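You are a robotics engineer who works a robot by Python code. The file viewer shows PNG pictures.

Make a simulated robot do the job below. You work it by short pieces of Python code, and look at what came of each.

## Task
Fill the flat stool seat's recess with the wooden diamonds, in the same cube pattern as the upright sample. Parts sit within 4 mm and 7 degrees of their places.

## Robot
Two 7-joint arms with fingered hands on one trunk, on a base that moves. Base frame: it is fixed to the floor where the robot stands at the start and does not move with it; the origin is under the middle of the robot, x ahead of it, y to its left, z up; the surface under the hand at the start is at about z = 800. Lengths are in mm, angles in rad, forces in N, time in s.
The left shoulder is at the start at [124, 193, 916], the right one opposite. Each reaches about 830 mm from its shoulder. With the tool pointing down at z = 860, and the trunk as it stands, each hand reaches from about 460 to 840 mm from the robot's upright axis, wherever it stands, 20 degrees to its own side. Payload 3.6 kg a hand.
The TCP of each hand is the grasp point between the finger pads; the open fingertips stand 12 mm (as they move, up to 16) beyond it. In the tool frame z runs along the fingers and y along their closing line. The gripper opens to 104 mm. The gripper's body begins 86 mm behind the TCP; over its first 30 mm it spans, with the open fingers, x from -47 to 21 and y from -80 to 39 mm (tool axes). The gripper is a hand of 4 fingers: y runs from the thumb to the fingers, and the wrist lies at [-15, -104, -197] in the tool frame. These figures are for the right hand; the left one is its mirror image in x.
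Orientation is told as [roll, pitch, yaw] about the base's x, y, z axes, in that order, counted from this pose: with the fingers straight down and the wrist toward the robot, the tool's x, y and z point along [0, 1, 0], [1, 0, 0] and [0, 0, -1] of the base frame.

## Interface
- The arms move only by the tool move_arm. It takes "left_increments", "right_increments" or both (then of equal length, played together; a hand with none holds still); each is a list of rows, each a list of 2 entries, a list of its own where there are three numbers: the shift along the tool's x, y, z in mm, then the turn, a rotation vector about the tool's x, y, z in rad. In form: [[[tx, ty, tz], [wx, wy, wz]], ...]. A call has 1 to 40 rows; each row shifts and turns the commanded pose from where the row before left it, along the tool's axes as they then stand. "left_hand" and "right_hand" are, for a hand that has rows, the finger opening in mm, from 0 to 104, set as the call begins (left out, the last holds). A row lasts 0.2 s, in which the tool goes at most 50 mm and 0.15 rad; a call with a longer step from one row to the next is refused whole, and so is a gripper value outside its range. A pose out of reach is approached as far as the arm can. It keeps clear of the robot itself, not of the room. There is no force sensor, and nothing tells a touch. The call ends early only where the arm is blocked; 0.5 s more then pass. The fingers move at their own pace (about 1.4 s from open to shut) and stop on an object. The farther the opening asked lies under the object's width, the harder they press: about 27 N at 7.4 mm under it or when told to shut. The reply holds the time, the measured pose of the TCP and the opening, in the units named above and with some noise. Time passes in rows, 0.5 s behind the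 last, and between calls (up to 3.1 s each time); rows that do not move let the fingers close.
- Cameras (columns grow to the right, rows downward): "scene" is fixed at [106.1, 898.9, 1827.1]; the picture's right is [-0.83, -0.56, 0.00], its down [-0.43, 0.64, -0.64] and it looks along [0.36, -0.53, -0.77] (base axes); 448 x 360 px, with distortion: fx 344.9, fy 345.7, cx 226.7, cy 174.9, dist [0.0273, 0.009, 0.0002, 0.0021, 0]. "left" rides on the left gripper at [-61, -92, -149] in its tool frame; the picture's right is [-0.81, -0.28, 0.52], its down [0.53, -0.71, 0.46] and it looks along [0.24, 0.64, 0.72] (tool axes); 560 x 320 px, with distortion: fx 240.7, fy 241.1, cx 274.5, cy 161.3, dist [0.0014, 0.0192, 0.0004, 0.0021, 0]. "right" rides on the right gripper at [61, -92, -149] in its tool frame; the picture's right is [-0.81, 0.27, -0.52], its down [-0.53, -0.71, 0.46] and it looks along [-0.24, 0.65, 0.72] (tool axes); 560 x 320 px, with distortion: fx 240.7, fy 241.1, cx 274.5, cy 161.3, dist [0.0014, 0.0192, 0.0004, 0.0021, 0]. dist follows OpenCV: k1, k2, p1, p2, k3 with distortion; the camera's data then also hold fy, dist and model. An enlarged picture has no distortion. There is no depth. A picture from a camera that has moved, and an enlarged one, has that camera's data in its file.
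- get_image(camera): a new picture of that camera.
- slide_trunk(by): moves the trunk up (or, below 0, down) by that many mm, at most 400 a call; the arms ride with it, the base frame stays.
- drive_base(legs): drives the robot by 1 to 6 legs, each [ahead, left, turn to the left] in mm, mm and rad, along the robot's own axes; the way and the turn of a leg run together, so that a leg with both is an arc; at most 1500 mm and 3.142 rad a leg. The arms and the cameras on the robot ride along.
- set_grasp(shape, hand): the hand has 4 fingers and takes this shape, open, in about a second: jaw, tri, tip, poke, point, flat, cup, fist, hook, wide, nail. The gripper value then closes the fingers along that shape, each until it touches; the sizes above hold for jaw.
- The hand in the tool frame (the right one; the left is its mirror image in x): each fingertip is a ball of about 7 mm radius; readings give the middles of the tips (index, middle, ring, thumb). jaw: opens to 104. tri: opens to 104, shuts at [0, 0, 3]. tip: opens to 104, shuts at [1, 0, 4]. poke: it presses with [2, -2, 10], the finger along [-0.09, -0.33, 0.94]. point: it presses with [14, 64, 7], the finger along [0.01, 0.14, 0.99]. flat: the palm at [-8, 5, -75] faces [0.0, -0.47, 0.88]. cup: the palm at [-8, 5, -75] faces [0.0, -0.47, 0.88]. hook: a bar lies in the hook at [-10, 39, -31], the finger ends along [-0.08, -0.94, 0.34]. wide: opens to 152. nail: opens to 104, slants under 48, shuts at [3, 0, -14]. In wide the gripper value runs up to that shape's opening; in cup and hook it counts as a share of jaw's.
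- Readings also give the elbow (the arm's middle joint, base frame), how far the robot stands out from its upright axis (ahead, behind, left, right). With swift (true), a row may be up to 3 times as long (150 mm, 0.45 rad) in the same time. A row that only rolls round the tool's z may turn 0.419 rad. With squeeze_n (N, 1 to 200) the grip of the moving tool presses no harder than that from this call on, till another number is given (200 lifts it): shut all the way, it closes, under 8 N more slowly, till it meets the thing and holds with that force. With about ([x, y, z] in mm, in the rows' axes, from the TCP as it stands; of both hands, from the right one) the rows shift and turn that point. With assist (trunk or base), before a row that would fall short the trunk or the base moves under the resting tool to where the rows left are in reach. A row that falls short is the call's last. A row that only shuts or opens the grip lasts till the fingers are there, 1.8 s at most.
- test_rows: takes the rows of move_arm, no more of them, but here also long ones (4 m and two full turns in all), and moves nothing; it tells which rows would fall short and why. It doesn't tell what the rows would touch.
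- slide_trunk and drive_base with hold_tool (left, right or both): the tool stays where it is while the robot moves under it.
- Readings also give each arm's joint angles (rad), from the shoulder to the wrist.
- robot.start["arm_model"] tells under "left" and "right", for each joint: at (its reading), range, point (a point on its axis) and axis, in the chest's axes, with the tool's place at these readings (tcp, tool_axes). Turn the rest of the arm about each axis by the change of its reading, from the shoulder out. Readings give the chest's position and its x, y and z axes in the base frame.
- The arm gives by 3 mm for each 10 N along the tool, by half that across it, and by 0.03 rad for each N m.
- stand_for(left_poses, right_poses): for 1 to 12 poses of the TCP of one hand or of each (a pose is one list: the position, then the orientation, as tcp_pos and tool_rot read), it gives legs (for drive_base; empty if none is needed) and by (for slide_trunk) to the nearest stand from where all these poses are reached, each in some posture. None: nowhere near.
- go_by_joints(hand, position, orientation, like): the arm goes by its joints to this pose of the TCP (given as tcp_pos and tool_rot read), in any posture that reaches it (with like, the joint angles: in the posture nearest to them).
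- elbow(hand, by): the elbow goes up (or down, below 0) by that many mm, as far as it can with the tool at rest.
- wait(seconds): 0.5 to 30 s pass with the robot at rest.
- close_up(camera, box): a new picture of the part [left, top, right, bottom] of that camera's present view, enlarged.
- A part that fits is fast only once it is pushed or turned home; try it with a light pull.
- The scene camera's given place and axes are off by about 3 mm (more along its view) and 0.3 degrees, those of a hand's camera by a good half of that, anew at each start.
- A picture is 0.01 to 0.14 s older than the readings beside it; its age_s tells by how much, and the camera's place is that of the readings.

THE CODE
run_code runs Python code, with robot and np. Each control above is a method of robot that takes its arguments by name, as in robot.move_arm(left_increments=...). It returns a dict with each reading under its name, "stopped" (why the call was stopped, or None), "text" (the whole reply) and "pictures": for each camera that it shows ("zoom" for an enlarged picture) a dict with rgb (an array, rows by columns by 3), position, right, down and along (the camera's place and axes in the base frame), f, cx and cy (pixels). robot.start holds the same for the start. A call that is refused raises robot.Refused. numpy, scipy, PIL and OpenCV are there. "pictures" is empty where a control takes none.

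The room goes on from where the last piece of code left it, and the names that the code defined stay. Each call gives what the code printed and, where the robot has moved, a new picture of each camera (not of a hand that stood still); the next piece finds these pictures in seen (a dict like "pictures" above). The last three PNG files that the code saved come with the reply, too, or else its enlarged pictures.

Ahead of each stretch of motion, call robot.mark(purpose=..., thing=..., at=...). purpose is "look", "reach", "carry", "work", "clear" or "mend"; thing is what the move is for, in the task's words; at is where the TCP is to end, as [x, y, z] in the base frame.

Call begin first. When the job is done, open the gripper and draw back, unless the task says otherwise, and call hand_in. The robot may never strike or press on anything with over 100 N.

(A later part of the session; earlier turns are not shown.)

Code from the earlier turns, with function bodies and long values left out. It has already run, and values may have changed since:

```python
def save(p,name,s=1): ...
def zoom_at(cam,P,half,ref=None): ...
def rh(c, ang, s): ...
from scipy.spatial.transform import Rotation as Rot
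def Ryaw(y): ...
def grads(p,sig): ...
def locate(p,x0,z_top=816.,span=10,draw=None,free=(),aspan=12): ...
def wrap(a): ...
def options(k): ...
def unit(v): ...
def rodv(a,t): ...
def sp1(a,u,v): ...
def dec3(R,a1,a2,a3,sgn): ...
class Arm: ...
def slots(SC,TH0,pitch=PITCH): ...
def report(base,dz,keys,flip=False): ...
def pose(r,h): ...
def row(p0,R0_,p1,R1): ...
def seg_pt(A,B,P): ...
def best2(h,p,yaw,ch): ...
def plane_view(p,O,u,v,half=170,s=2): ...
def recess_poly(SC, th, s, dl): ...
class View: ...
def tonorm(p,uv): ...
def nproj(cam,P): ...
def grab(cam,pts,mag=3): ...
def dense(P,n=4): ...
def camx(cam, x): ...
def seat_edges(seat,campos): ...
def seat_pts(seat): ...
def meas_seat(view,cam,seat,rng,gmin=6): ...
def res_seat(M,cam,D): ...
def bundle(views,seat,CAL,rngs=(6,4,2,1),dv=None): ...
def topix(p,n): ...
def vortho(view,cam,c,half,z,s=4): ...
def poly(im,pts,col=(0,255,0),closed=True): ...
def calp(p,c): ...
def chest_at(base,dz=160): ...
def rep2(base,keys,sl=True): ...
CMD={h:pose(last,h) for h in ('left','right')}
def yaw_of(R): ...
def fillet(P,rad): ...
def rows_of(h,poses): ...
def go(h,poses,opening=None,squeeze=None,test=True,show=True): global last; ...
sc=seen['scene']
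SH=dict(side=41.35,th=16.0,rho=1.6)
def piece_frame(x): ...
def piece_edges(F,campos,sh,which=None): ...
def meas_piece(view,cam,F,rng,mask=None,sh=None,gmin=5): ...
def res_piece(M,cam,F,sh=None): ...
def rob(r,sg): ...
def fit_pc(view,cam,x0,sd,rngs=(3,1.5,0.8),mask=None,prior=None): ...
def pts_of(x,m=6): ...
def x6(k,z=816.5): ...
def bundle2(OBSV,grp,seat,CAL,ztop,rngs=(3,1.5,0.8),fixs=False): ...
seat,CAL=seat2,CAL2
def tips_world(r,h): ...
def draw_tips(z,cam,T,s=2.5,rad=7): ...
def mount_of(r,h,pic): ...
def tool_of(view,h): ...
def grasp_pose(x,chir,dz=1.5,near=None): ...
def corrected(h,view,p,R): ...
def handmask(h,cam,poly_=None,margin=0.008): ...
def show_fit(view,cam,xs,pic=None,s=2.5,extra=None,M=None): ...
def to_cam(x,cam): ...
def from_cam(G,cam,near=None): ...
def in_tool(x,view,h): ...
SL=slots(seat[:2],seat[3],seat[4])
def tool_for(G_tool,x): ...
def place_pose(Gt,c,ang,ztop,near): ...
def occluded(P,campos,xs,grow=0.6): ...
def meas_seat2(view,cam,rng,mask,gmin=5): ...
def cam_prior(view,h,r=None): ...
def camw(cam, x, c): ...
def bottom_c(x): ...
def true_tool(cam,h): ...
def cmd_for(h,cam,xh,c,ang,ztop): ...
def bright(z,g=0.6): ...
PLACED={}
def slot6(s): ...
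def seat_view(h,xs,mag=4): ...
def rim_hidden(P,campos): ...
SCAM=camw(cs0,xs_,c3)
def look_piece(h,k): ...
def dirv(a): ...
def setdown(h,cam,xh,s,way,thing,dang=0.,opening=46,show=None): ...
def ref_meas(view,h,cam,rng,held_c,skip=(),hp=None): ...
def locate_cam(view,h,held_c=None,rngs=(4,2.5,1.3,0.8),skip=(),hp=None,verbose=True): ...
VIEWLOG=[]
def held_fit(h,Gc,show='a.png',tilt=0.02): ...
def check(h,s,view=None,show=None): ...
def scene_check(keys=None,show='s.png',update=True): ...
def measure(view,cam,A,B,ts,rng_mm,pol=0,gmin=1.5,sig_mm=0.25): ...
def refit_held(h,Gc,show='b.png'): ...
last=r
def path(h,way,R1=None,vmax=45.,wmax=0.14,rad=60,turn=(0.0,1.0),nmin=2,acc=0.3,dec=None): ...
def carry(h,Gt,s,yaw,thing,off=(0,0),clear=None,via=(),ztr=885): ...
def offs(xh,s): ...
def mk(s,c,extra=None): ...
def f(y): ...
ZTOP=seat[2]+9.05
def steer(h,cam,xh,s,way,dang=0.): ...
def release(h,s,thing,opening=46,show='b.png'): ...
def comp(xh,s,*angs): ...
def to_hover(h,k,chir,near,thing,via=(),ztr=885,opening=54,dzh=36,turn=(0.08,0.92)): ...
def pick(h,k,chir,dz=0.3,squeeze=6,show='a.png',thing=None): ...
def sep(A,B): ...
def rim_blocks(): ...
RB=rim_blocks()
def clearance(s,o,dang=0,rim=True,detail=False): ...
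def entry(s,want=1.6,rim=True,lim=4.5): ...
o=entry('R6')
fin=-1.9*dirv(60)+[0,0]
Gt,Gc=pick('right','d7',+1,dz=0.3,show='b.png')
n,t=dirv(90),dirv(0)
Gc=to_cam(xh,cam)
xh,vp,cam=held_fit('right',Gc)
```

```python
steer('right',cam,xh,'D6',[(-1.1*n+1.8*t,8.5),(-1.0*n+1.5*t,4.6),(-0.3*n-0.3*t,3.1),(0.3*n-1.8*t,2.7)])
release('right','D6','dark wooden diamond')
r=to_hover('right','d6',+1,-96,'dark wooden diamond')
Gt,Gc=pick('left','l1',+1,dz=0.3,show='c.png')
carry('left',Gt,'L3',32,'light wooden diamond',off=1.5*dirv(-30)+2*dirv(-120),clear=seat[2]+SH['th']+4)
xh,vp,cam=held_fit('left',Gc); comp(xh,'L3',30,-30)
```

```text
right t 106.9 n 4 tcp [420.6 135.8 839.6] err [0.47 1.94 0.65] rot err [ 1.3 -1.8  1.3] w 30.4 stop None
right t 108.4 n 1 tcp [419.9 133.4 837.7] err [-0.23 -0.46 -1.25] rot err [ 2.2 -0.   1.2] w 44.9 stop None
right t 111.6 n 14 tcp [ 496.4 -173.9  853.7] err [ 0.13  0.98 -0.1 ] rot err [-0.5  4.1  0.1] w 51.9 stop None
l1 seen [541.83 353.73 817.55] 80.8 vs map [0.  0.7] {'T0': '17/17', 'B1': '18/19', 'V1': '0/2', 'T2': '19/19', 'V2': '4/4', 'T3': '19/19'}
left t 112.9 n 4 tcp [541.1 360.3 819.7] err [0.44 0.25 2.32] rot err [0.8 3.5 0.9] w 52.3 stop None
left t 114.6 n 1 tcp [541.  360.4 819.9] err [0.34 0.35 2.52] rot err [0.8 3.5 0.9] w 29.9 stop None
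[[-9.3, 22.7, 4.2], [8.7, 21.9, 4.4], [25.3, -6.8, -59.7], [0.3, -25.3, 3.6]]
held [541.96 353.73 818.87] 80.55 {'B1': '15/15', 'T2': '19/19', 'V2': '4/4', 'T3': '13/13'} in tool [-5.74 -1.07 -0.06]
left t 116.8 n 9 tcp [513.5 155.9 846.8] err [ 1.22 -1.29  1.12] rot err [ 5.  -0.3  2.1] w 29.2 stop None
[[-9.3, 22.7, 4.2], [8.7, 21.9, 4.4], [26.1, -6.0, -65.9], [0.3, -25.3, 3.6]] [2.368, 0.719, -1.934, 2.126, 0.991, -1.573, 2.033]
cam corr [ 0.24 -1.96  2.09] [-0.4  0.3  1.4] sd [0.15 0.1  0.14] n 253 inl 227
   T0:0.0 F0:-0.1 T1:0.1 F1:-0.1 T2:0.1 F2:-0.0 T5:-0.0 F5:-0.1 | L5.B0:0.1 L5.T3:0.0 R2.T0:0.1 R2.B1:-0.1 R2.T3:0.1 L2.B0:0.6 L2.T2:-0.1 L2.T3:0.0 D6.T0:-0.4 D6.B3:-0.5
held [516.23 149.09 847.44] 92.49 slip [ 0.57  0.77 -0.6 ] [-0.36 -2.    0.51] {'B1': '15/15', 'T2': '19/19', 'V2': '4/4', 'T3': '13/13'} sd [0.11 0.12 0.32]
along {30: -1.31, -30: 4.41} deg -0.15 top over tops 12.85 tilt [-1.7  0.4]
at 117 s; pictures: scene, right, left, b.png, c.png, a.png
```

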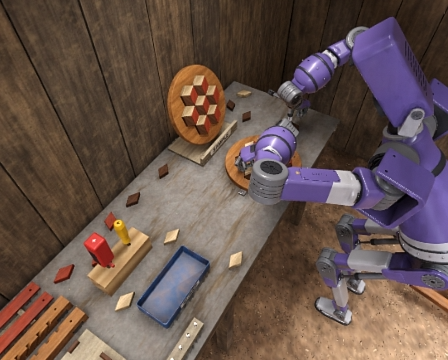

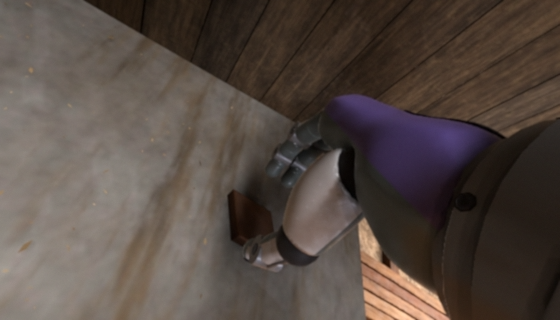

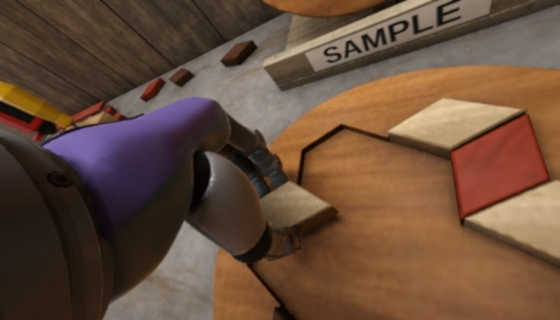

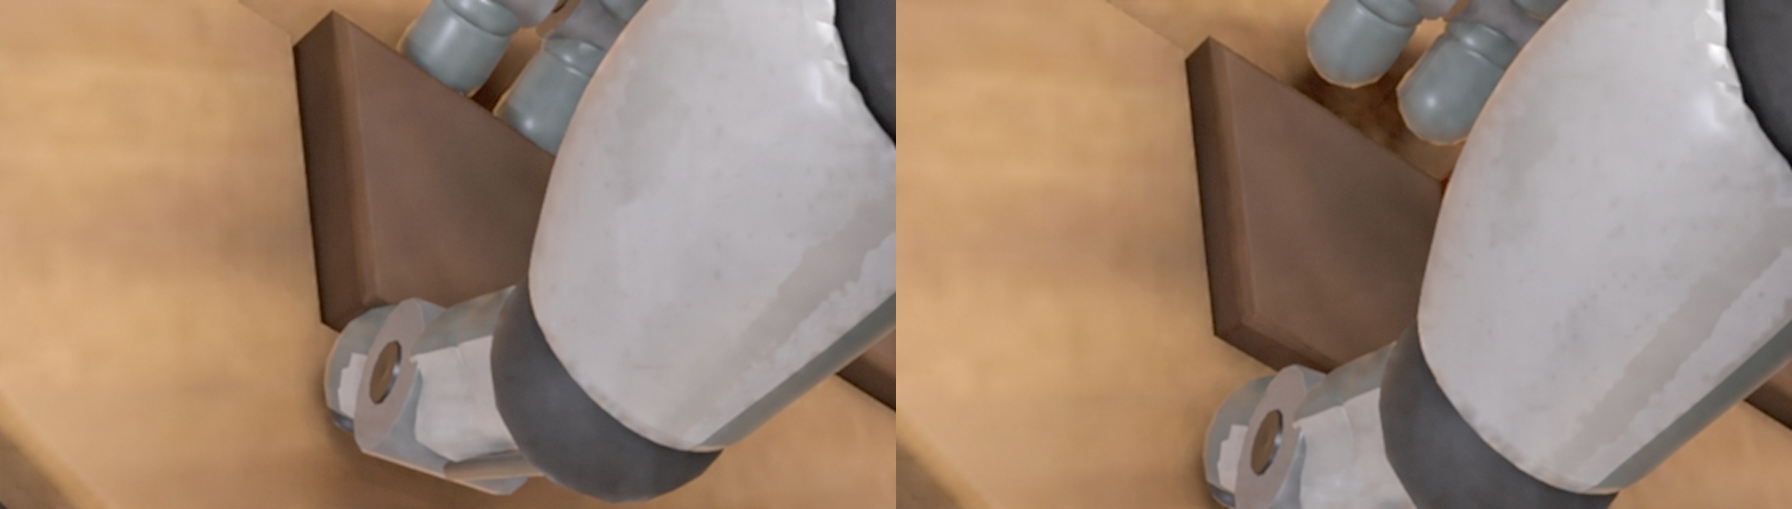

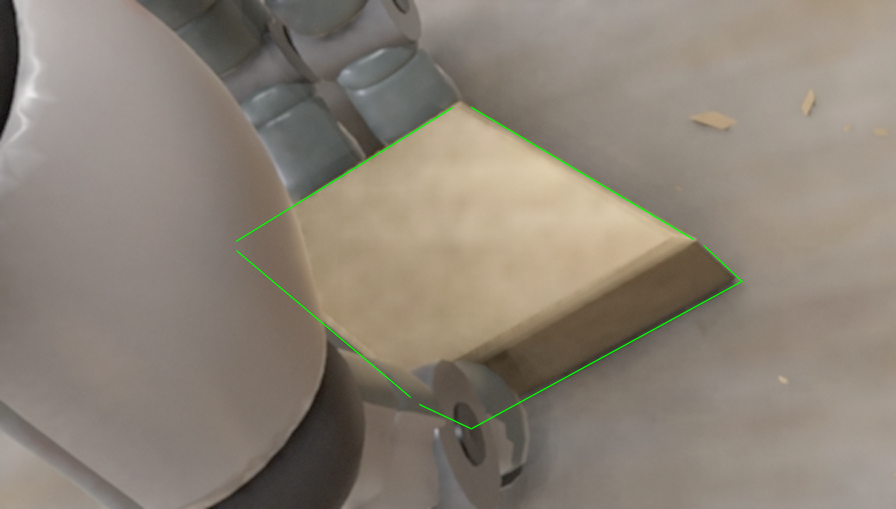

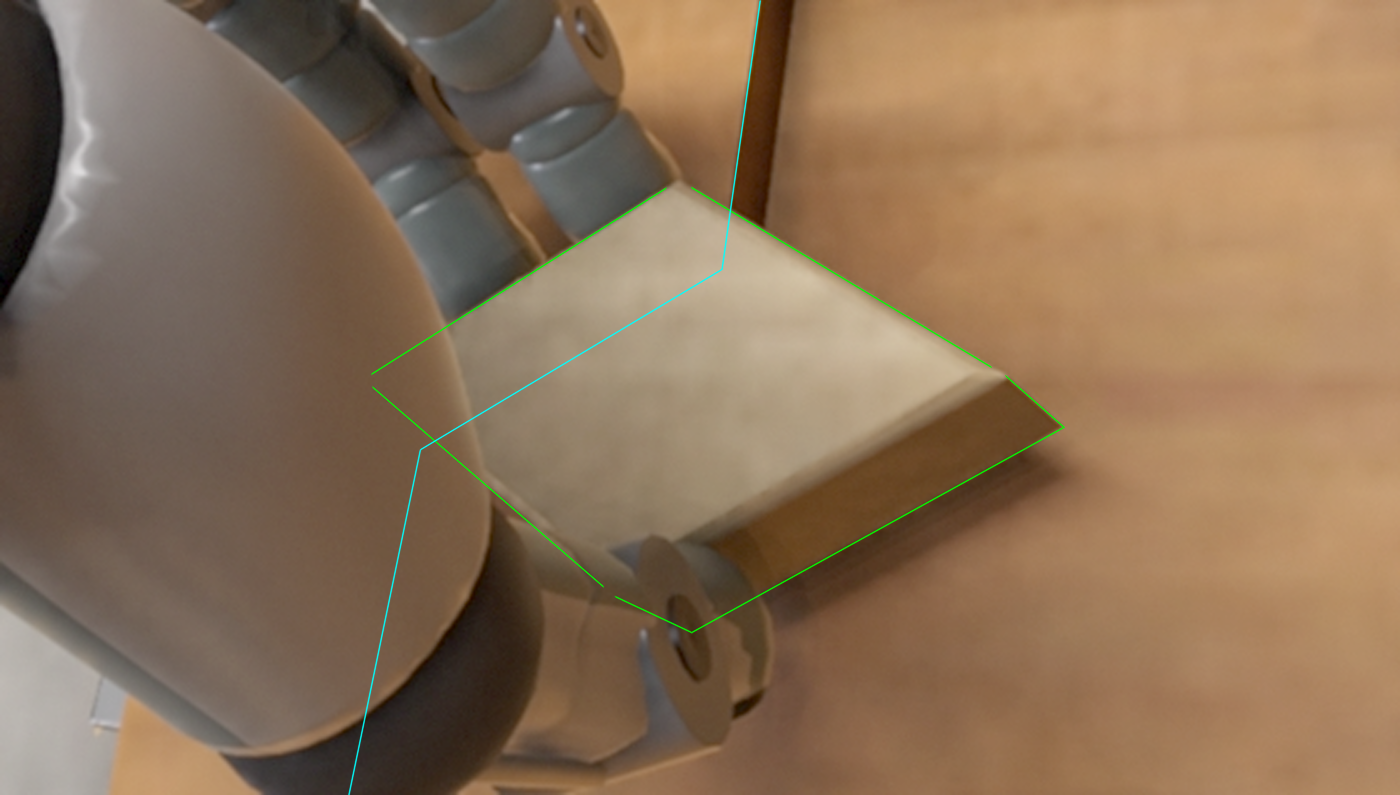

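```python
n,t=dirv(30),dirv(-60)
steer('left',cam,xh,'L3',[(-1.7*n+2.4*t,9.5),(-1.5*n+2.2*t,4.8),(0*n+2.1*t,3.2),(1.2*n+2.1*t,2.9)])
release('left','L3','light wooden diamond'); PLACED['L3'][:2]+=0.3*n+2.1*t
r=to_hover('left','l4',-1,-35,'light wooden diamond')
scene_check()
for h,(p,R),(p2,R2),(pc,Rc),cam_ in VIEWLOG:
    pt,Rt=true_tool(cam_,h); print(h,np.degrees(yaw_of(Rc)).round(0),'read-cmd',(p-pc).round(1),'pic-cmd',(p2-pc).round(1),'vis-cmd',(pt-pc).round(1),(Rot.from_matrix(Rt@Rc.T).as_rotvec()*1000).round(1))
```

```text
left t 118.0 n 4 tcp [511.6 160.5 837.8] err [-0.76 -1.2   2.08] rot err [ 4.1 -0.9 -0.6] w 29.4 stop None
left t 119.3 n 1 tcp [513.2 161.3 836.8] err [ 0.84 -0.4   1.08] rot err [ 4.1 -0.9 -0.6] w 43.4 stop None
left t 122.5 n 14 tcp [579.1 525.  855.1] err [-0.84 -0.02  1.3 ] rot err [0.9 3.  1.3] w 53.1 stop None
R7 off [-0.36 -0.4 ] deg -0.34 B0:0.02(13) T2:-0.00(19) T3:-0.00(19) sd [0.08 0.11]
R5 off [-0.34 -0.34] deg -0.07 B1:0.05(19) T2:0.02(19) T3:0.07(19) sd [0.1  0.08]
L5 off [-0.53 -0.44] deg -0.07 B0:-0.09(19) T1:-0.04(19) T2:-0.07(19) sd [0.06 0.11]
R2 off [-1.51  0.14] deg -0.46 B0:0.09(19) B1:0.07(19) T2:0.49(1) T3:0.07(19) sd [0.1  0.08]
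D7 off [-0.09 -0.54] deg -0.23 T2:-0.02(19) T3:0.01(19) sd [0.1 0.1]
L2 off [-0.09 -0.71] deg -0.16 B0:-0.09(19) T1:-0.20(19) T2:-0.08(19) B3:-0.05(2) sd [0.07 0.12]
R6 off [-0.1  -0.93] deg -0.43 B0:-0.02(14) T2:-0.02(19) T3:0.02(19) sd [0.09 0.1 ]
D6 off [-0.5  -0.01] deg 0.25 T2:0.00(19) T3:-0.00(19) sd [0.12 0.1 ]
L3 off [ 1.2  -0.07] deg 0.12 B0:-0.28(16) T1:0.03(19) T2:-0.05(19) sd [0.08 0.12]
left -28.0 read-cmd [0.4 0.1 2.1] pic-cmd [-0.6 -0.6 -0.4] vis-cmd [-0.7 -2.   2.4] [ 5.1 -3.8 -3.2]
left -87.0 read-cmd [-0.6 -2.8  2.4] pic-cmd [-0.4 -1.6  1.8] vis-cmd [ 0.4 -1.8  2.3] [-3.7  4.9  3.7]
right -28.0 read-cmd [ 0.3  2.1 -0.2] pic-cmd [-0.9  2.  -0. ] vis-cmd [ 0.5  1.8 -0.5] [-1.7 -0.2 -1. ]
right -28.0 read-cmd [ 1.1  0.3 -1.7] pic-cmd [-0.1  1.1 -0.6] vis-cmd [ 1.4  0.7 -2. ] [-6.5 -3.3  5.7]
right -29.0 read-cmd [ 0.5  0.3 -2.1] pic-cmd [-0.   1.6 -0.6] vis-cmd [ 1.8  1.  -2.5] [-2.3  0.1  5.9]
left 33.0 read-cmd [ 1.  -0.6  0.9] pic-cmd [ 1.7 -2.   0.1] vis-cmd [ 0.2 -2.9  2.7] [ 3.4  0.6 -3.1]
right -27.0 read-cmd [ 0.5 -0.9 -1.6] pic-cmd [-1.5  1.2 -3.3] vis-cmd [ 0.3  0.8 -1.8] [3.7 0.8 0.1]
right -27.0 read-cmd [ 0.7  1.  -1.5] pic-cmd [-2.7  1.4 -0.4] vis-cmd [ 0.8  1.7 -1.2] [3.4 0.7 2.8]
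left 33.0 read-cmd [ 1.2 -1.3  1.1] pic-cmd [ 0.6 -1.7 -0.7] vis-cmd [ 1.2 -3.5  2.3] [4.4 0.4 3.7]
at 123 s; pictures: scene, left, b.png, s.png
```

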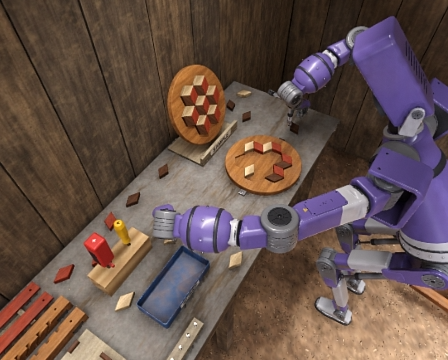

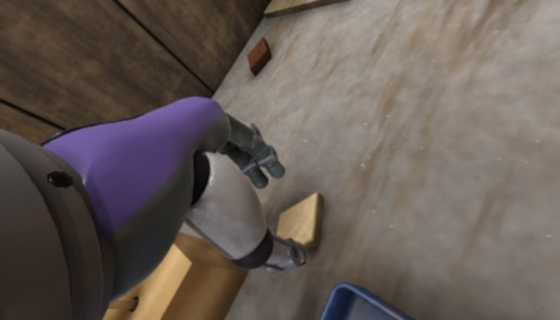

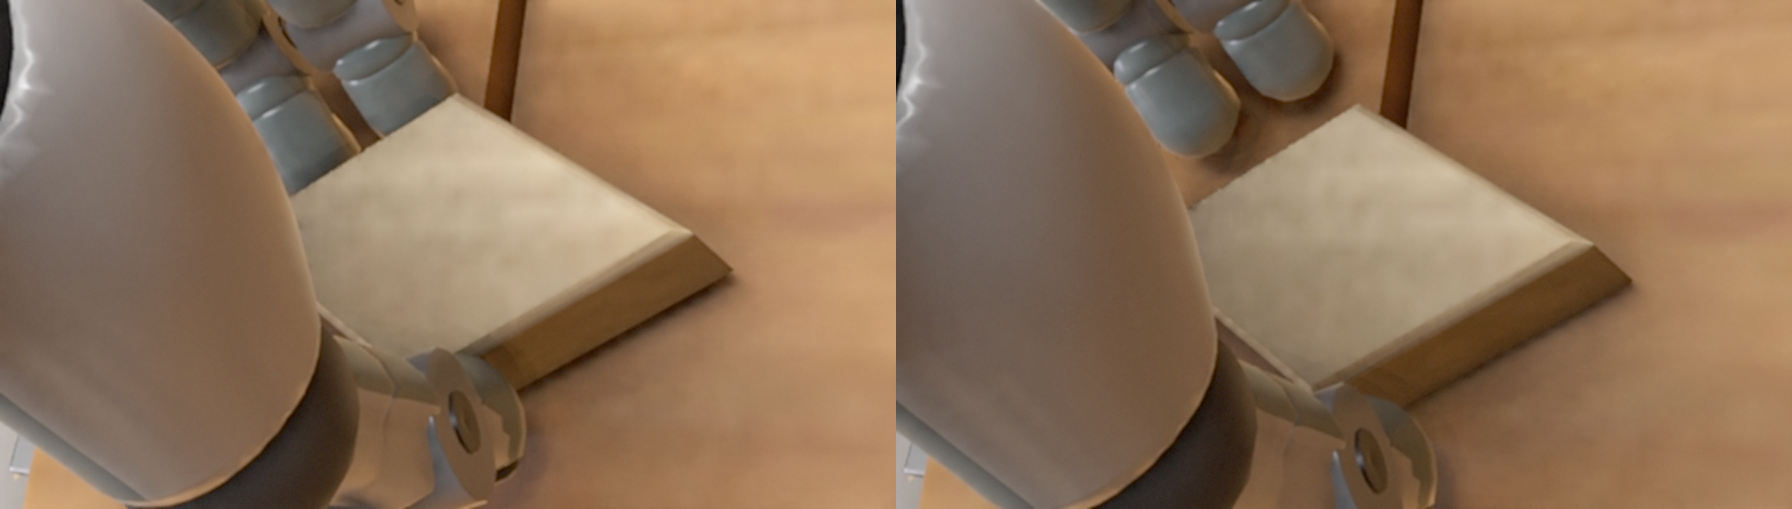

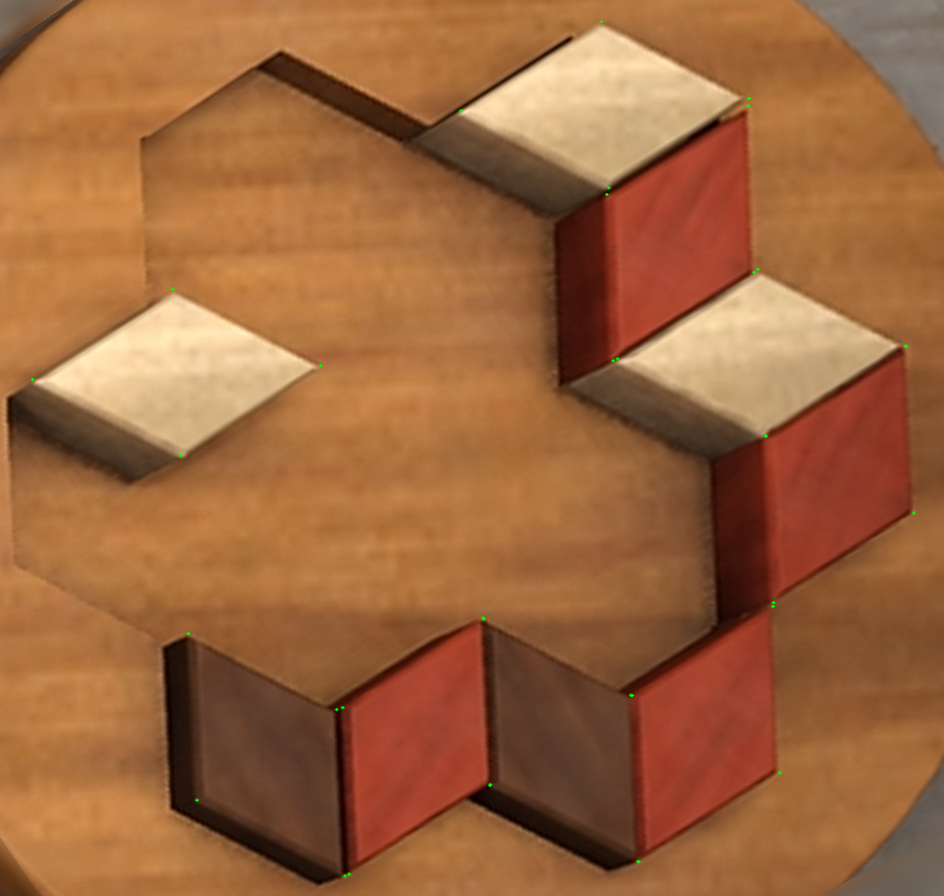

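```python
BIAS={'left':np.array([0.3,-2.3,2.3]),'right':np.array([0.9,1.2,-1.7])}
def carry(h,Gt,s,yaw,thing,off=(0,0),clear=None,via=(),ztr=885,turn=(0.08,0.9),pre=()):
    zt=(ZTOP+SH['th']+3) if clear is None else clear
    p,R=place_pose(Gt,SL[s][:2]+np.array(off),SL[s][2],zt,np.radians(yaw)); p0=CMD[h][0]
    robot.mark(purpose='carry',thing=thing,at=[p[0],p[1],p[2]-zt+ZTOP+8]); p=p-BIAS[h]
    r=go(h,path(h,[[p0[0],p0[1],ztr]]+list(via)+[[p[0],p[1],ztr],p],R,rad=45,turn=turn,acc=0.25,dec=0.42)); print(r[h+'_fingertips'],r[h+'_joint angles'])
PLACED['L3'][:2]=SL['L3'][:2]+[0.9,-0.6]
Gt,Gc=pick('right','d6',+1,dz=1.1,show='b.png')
carry('right',Gt,'D3',-28,'dark wooden diamond',off=0.5*dirv(150)+1.8*dirv(-120),clear=ZTOP+SH['th']+3)
xh,vp,cam=held_fit('right',Gc); comp(xh,'D3',90,150)
```

```text
d6 seen [ 489.36 -173.65  817.87] -37.19 vs map [-2.4  0.7] {'B0': '14/19', 'V0': '4/4', 'B1': '6/6', 'T2': '8/8', 'T3': '19/19'}
right t 123.7 n 4 tcp [ 493.3 -173.5  817.9] err [ 0.27  1.45 -1.49] rot err [-0.5  4.1  7.4] w 51.9 stop None
right t 125.0 n 1 tcp [ 493.2 -173.6  818.1] err [ 0.17  1.35 -1.29] rot err [-0.5  4.1  7.4] w 31.2 stop None
[[9.0, 21.3, 4.5], [-8.7, 20.9, 4.3], [-25.1, -7.3, -56.0], [-0.5, -26.0, 3.1]]
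held [ 490.07 -173.    818.04] -36.81 {'B0': '16/19', 'V0': '0/4', 'B1': '0/1', 'T3': '18/19'} in tool [-3.73 -0.85  0.33]
right t 128.4 n 15 tcp [481.9 171.6 856.2] err [-0.05  0.22  0.38] rot err [ 2.2 -0.  -0.5] w 30.8 stop None
[[9.0, 21.3, 4.5], [-8.7, 20.9, 4.3], [-24.7, -4.7, -65.3], [-0.1, -25.8, 3.3]] [2.203, -0.272, -1.705, 1.391, -2.051, 1.782, -1.026]
cam corr [ 0.33  0.29 -0.31] [ 2.2 -1.1 -2.2] sd [0.16 0.11 0.2 ] n 210 inl 183
   T0:0.1 F0:-0.2 T1:-0.0 F1:-0.0 T2:-0.1 T4:0.1 T5:0.0 | R7.B0:0.4 R7.T2:0.0 R7.T3:-0.3 D7.T2:0.2 D7.T3:-0.4 R6.B0:0.0 R6.T2:-0.1 R6.T3:0.1 D6.T2:-0.0 D6.T3:-0.3 L3.B0:0.2 L3.T3:-0.0
held [480.22 169.65 855.43] 31.47 slip [ 0.59 -0.02  0.3 ] [-0.96  0.39 -0.45] {'B0': '17/17', 'V0': '4/4', 'B1': '2/2', 'T3': '18/19'} sd [0.27 0.2  0.36]
along {90: -1.05, 150: 0.64} deg -1.17 top over tops 20.84 tilt [ 0.9 -0.5]
at 128 s; pictures: scene, right, b.png, a.png
```

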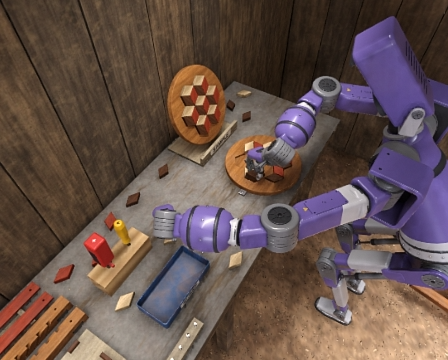

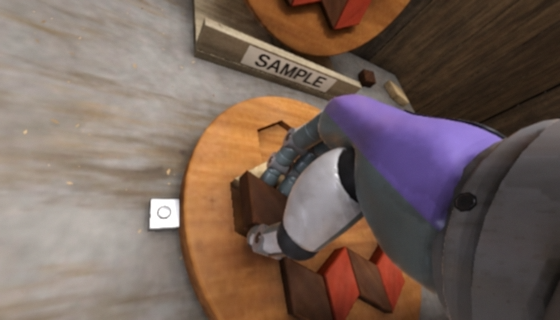

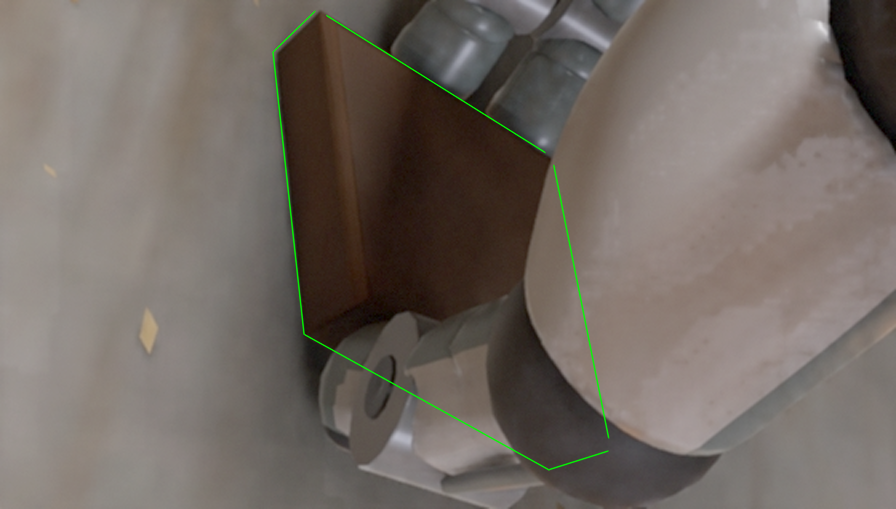

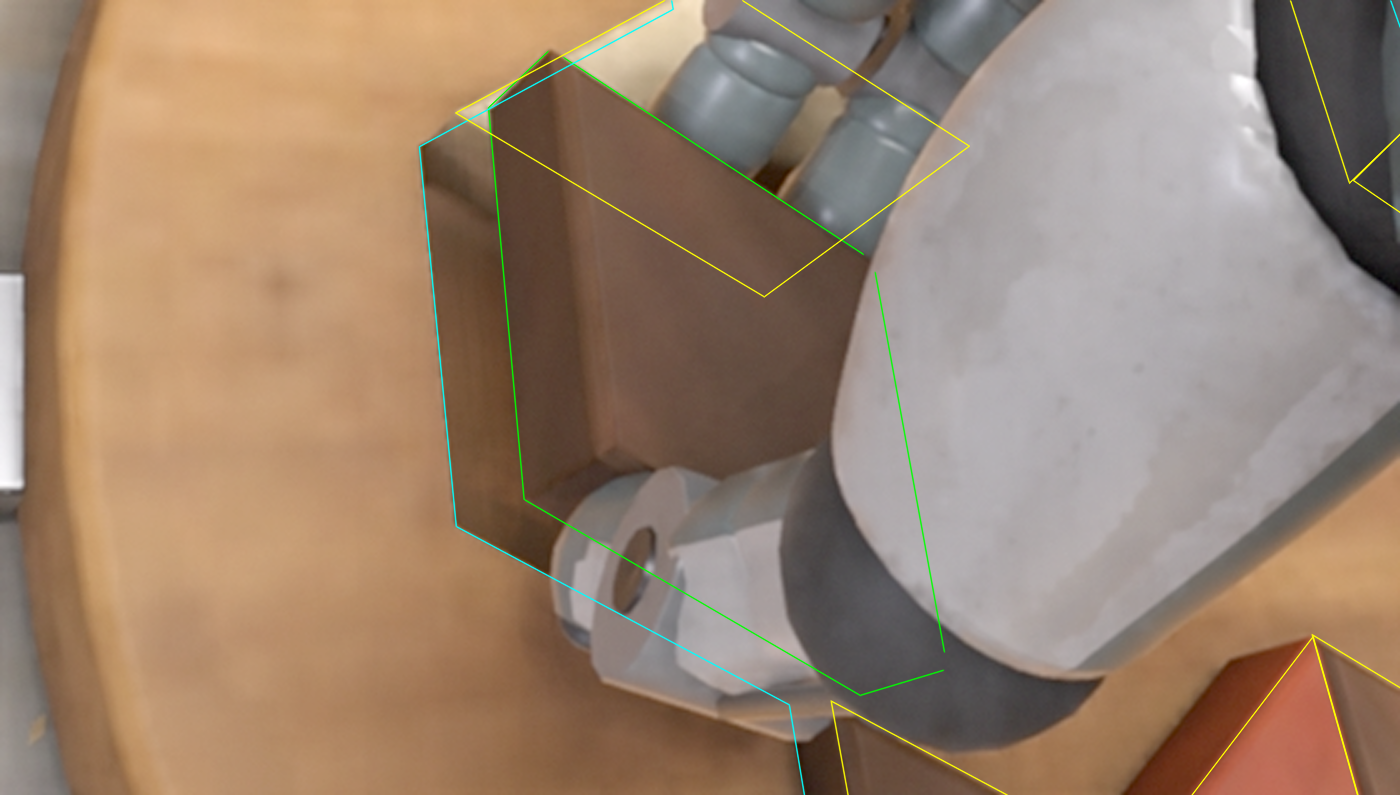

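```python
def oc(a1,v1,a2,v2): return np.linalg.solve(np.array([dirv(a1),dirv(a2)]),[v1,v2])
def tipgap(h,cam,xh,idx=(0,1,3)):
    pt,Rt=true_tool(cam,h); T=pt+np.array(last[h+'_fingertips'])@Rt.T
    return (xh[2]-(T[list(idx),2]-7))
print('tips under top',tipgap('right',cam,xh))
o1=oc(150,-0.4,90,-0.8); o2=oc(150,-1.3,90,-1.0)
print(clearance('D3',o1,detail=True),clearance('D3',o2,detail=True))
Gc=to_cam(xh,cam)
steer('right',cam,xh,'D3',[(o1,17.5),(o1,13.5),(o2,12.2)])
xh,vp,cam=held_fit('right',Gc); comp(xh,'D3',90,150)
def clr(xh,s,rim=True): print('clear',clearance(s,bottom_c(xh)[:2]-SL[s][:2],wrap(2*(xh[3]-SL[s][2]))/2,rim=rim,detail=True))
clr(xh,'D3'); print('tips under top',tipgap('right',cam,xh))
z=zoom_at('scene',xh[:3],37,sc); vs=View([z]); save(show_fit(vs,SCAM,[xh],z,2.5),'c.png')
```

```text
tips under top [11.458 11.317 10.232]
{'D6': 1.43, 'L3': 1.07, 'rim': 0.69} {'D6': 2.33, 'L3': 0.17, 'rim': 0.22}
right t 129.3 n 3 tcp [484.  171.7 846.1] err [-0.15  0.13 -1.07] rot err [ 0.   0.  -1.9] w 30.8 stop None
cam corr [0.87 0.6  0.04] [ 2.3 -1.  -2. ] sd [0.17 0.12 0.22] n 193 inl 169
   T0:0.1 F0:-0.2 T1:-0.0 F1:-0.0 T2:-0.1 T4:0.1 T5:0.0 | R7.B0:0.6 R7.T2:-0.0 D7.T2:0.2 D7.T3:-0.4 R6.B0:0.1 R6.T2:-0.2 R6.T3:0.2 D6.T2:-0.0 D6.T3:-0.2 L3.B0:0.5 L3.T3:-0.0
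held [482.21 169.76 846.6 ] 32.94 slip [-0.22  0.08  0.29] [ 0.24  0.22 -0.18] {'B0': '18/18', 'V0': '4/4', 'B1': '2/2', 'T3': '19/19'} sd [0.23 0.19 0.34]
along {90: -0.98, 150: -1.1} deg 0.3 top over tops 12.02 tilt [ 1.1 -0.6]
clear {'D6': 2.3, 'L3': 0.4, 'rim': 0.4}
tips under top [11.749 11.595 10.53 ]
at 129 s; pictures: scene, right, a.png, c.png
```

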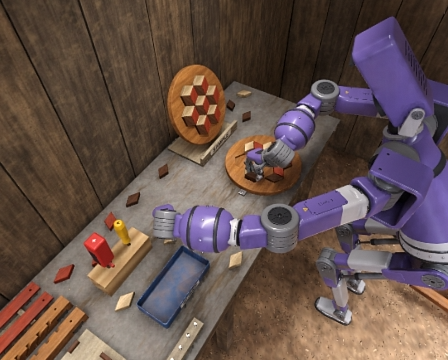

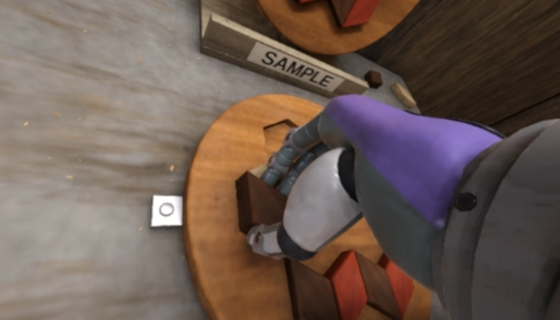

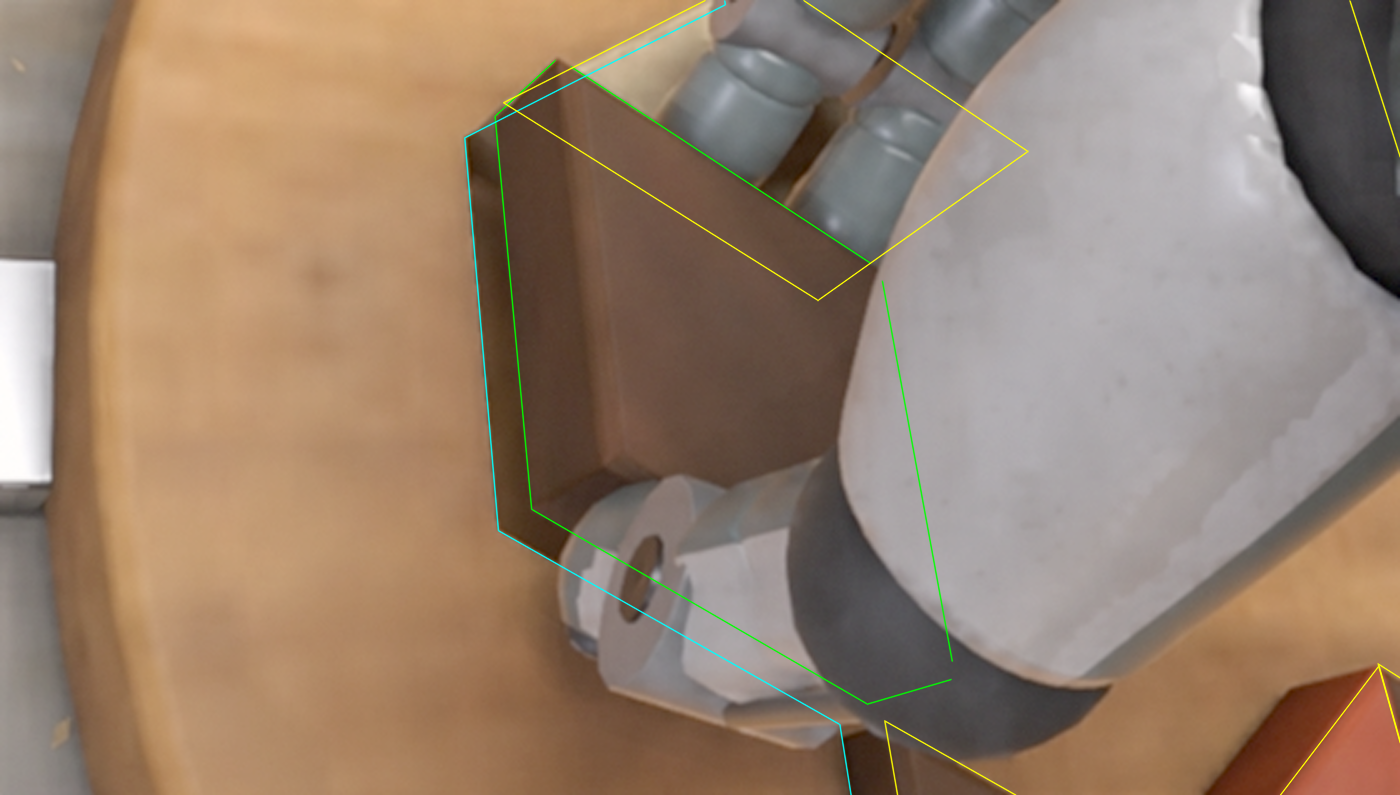

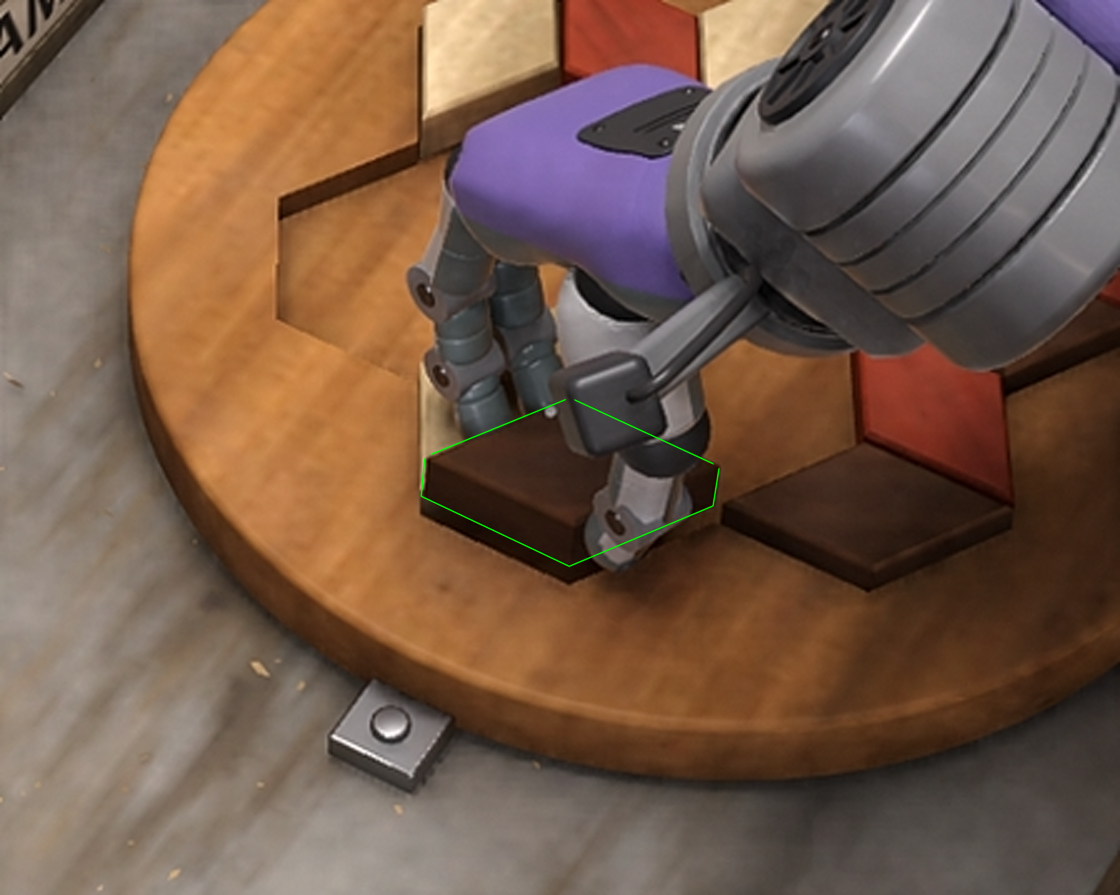

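```python
release('right','D3','dark wooden diamond',opening=44)
z=zoom_at('scene',xh[:3],37,sc); save(z,'c.png',2.5)
```

```text
right t 130.5 n 1 tcp [484.  171.7 846.4] err [-0.15  0.13 -0.77] rot err [ 1.8 -0.9 -1.9] w 42.6 stop None
at 131 s; pictures: scene, right, b.png, c.png
```

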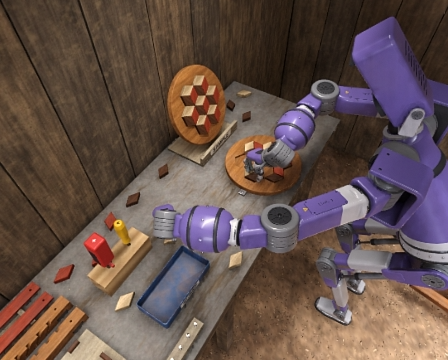

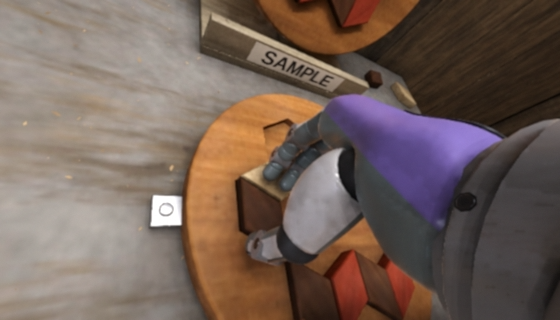

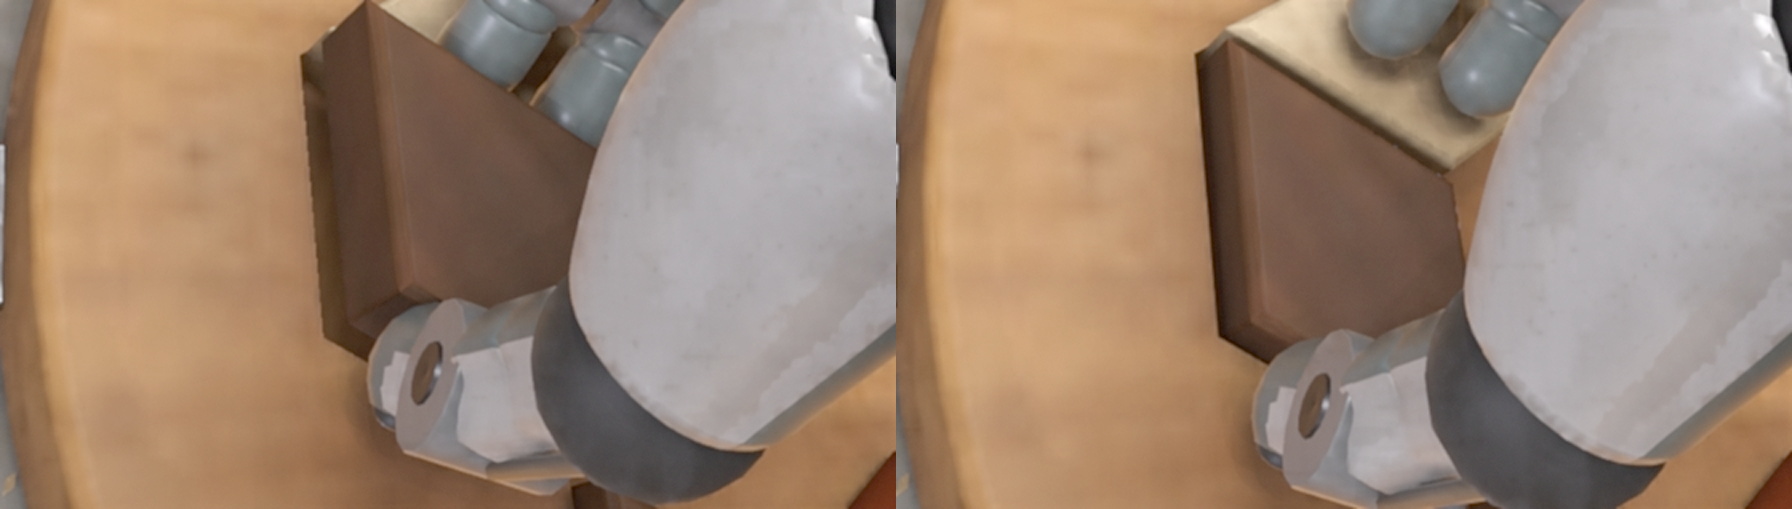

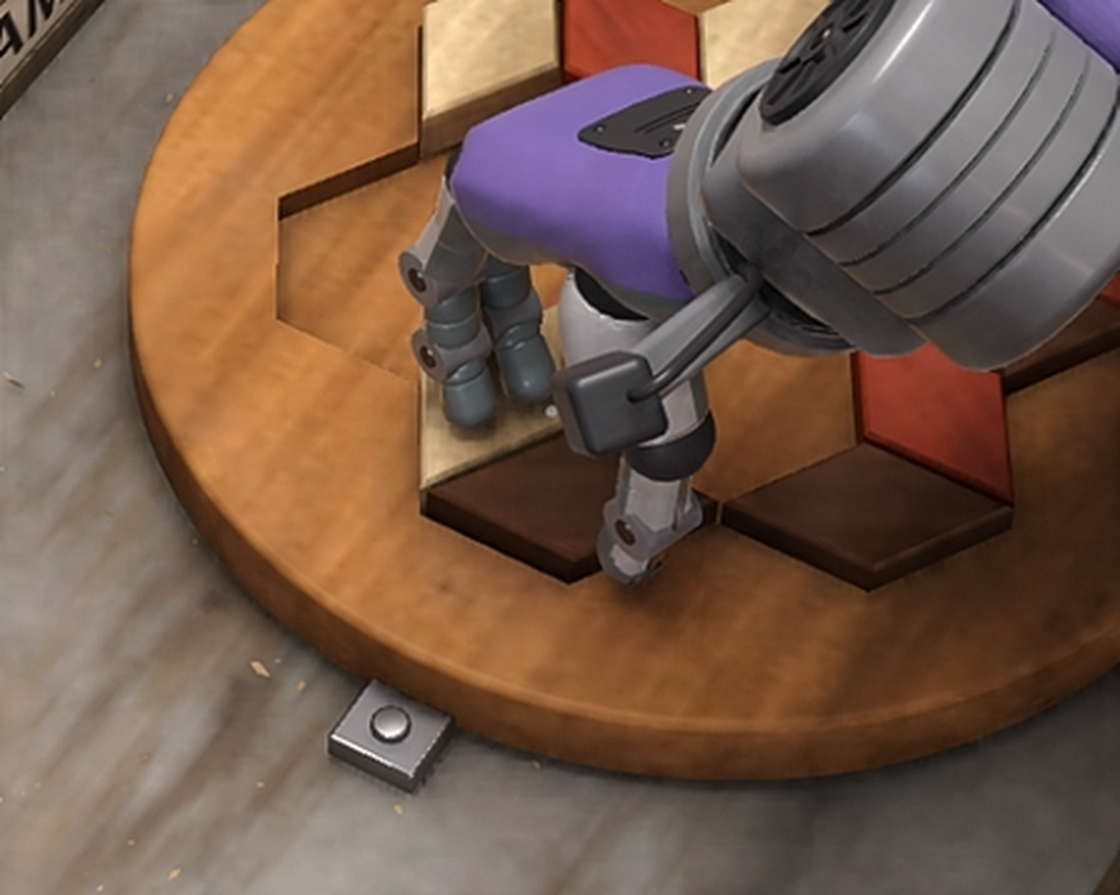

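```python
PLACED['D3'][:2]+=oc(150,-1.1,90,-1.0)
r=to_hover('right','d4',-1,-28,'dark wooden diamond')
scene_check()
Gt,Gc=pick('right','d4',-1,dz=1.3,show='b.png')
o=entry('D5',1.8,rim=False)
carry('right',Gt,'D5',-88,'dark wooden diamond',off=o,clear=ZTOP+SH['th']+3)
xh,vp,cam=held_fit('right',Gc); comp(xh,'D5',-30,-90); clr(xh,'D5',False); print('tips under top',tipgap('right',cam,xh))
```

```text
right t 133.5 n 13 tcp [ 698.8 -124.9  853.3] err [-0.    0.14 -0.5 ] rot err [-2.2  0.1 -1.8] w 51.9 stop None
R7 off [-0.38 -0.37] deg -0.36 B0:0.01(13) T2:-0.01(19) T3:-0.01(19) sd [0.08 0.11]
R5 off [-0.31 -0.34] deg -0.06 B1:0.06(19) T2:0.03(19) T3:0.06(19) sd [0.1  0.08]
L5 off [-0.53 -0.45] deg -0.06 B0:-0.11(19) T1:-0.02(19) T2:-0.07(19) sd [0.06 0.11]
R2 off [-1.47  0.13] deg -0.53 B0:0.08(19) B1:0.07(19) T3:0.06(19) sd [0.11 0.08]
D7 off [-0.08 -0.54] deg -0.25 T2:-0.01(19) T3:0.01(19) sd [0.1 0.1]
L2 off [-0.02 -0.59] deg -0.09 B0:-0.10(19) T1:-0.17(19) T2:-0.09(19) B3:-0.13(2) sd [0.07 0.13]
R6 off [-0.1  -0.92] deg -0.44 B0:-0.02(14) T2:-0.03(19) T3:0.01(19) sd [0.09 0.1 ]
D6 off [-0.5  -0.01] deg 0.23 T2:0.01(19) T3:-0.00(19) sd [0.12 0.1 ]
L3 off [ 1.18 -0.59] deg 0.72 T1:0.01(19) T2:0.01(19) sd [0.1  0.12]
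D3 off [ 1.37 -1.1 ] deg -0.62 T2:-0.02(19) T3:0.02(14) sd [0.16 0.14]
d4 seen [ 699.37 -120.69  818.07] -88.15 vs map [-1.5  0.4] {'T0': '19/19', 'T1': '19/19', 'B2': '19/19', 'V2': '4/4', 'T3': '16/17', 'V3': '4/4'}
right t 134.6 n 4 tcp [ 696.8 -124.5  818.2] err [-0.55  0.21 -1.6 ] rot err [-2.2  0.1 -2.3] w 51.9 stop None
right t 136.3 n 1 tcp [ 696.9 -124.5  818.7] err [-0.45  0.21 -1.1 ] rot err [-2.2  0.1 -2.3] w 31.3 stop None
[[7.7, 22.5, 3.0], [-9.6, 22.2, 3.7], [-24.9, -6.8, -60.1], [-0.1, -24.5, 2.9]]
held [ 699.03 -120.54  817.92] -88.71 {'T0': '13/13', 'T1': '19/19', 'B2': '15/15', 'V2': '4/4', 'T3': '2/2'} in tool [4.18 0.13 0.52]
entry [-1.25  3.  ] {'R7': 1.95, 'R5': 3.8, 'L5': 2.68, 'R2': 1.81}
right t 139.3 n 13 tcp [481.8  27.2 854.9] err [-0.25  0.37 -1.11] rot err [-0.9 -1.1 -0.2] w 30.9 stop None
[[10.0, 21.9, 3.8], [-9.6, 22.2, 3.7], [-24.8, -4.8, -65.0], [-0.1, -24.5, 2.9]] [2.292, -0.065, -1.82, 1.401, -1.524, 1.976, -0.209]
cam corr [ 1.84 -1.09  0.31] [ 1.  -0.6  0.6] sd [0.09 0.1  0.12] n 270 inl 237
   T0:0.1 F0:-0.1 | R7.T2:0.0 R5.T3:-0.1 L5.B0:-0.2 L5.T1:0.1 L5.T2:-0.0 R2.B0:-0.2 R2.B1:-0.0 R2.T2:0.4 R2.T3:-0.0 D7.T1:-0.2 D7.T2:0.2 L2.B0:-0.1 L2.T1:-0.0 L2.T2:-0.2 L2.T3:0.1 R6.B0:0.1 R6.T3:-0.4
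held [488.53  26.78 854.75] -147.09 slip [0.27 0.2  0.1 ] [ 0.22  0.39 -0.7 ] {'T0': '12/13', 'T1': '19/19', 'B2': '13/13', 'V2': '4/4', 'T3': '1/2'} sd [0.05 0.15 0.3 ]
along {-30: -0.44, -90: -1.76} deg 0.27 top over tops 20.16 tilt [ 0.5 -1. ]
clear {'R7': 2.71, 'R5': 2.36, 'L5': 0.58, 'R2': -0.1}
tips under top [10.38  10.305  9.488]
at 139 s; pictures: scene, right, s.png, b.png, a.png
```

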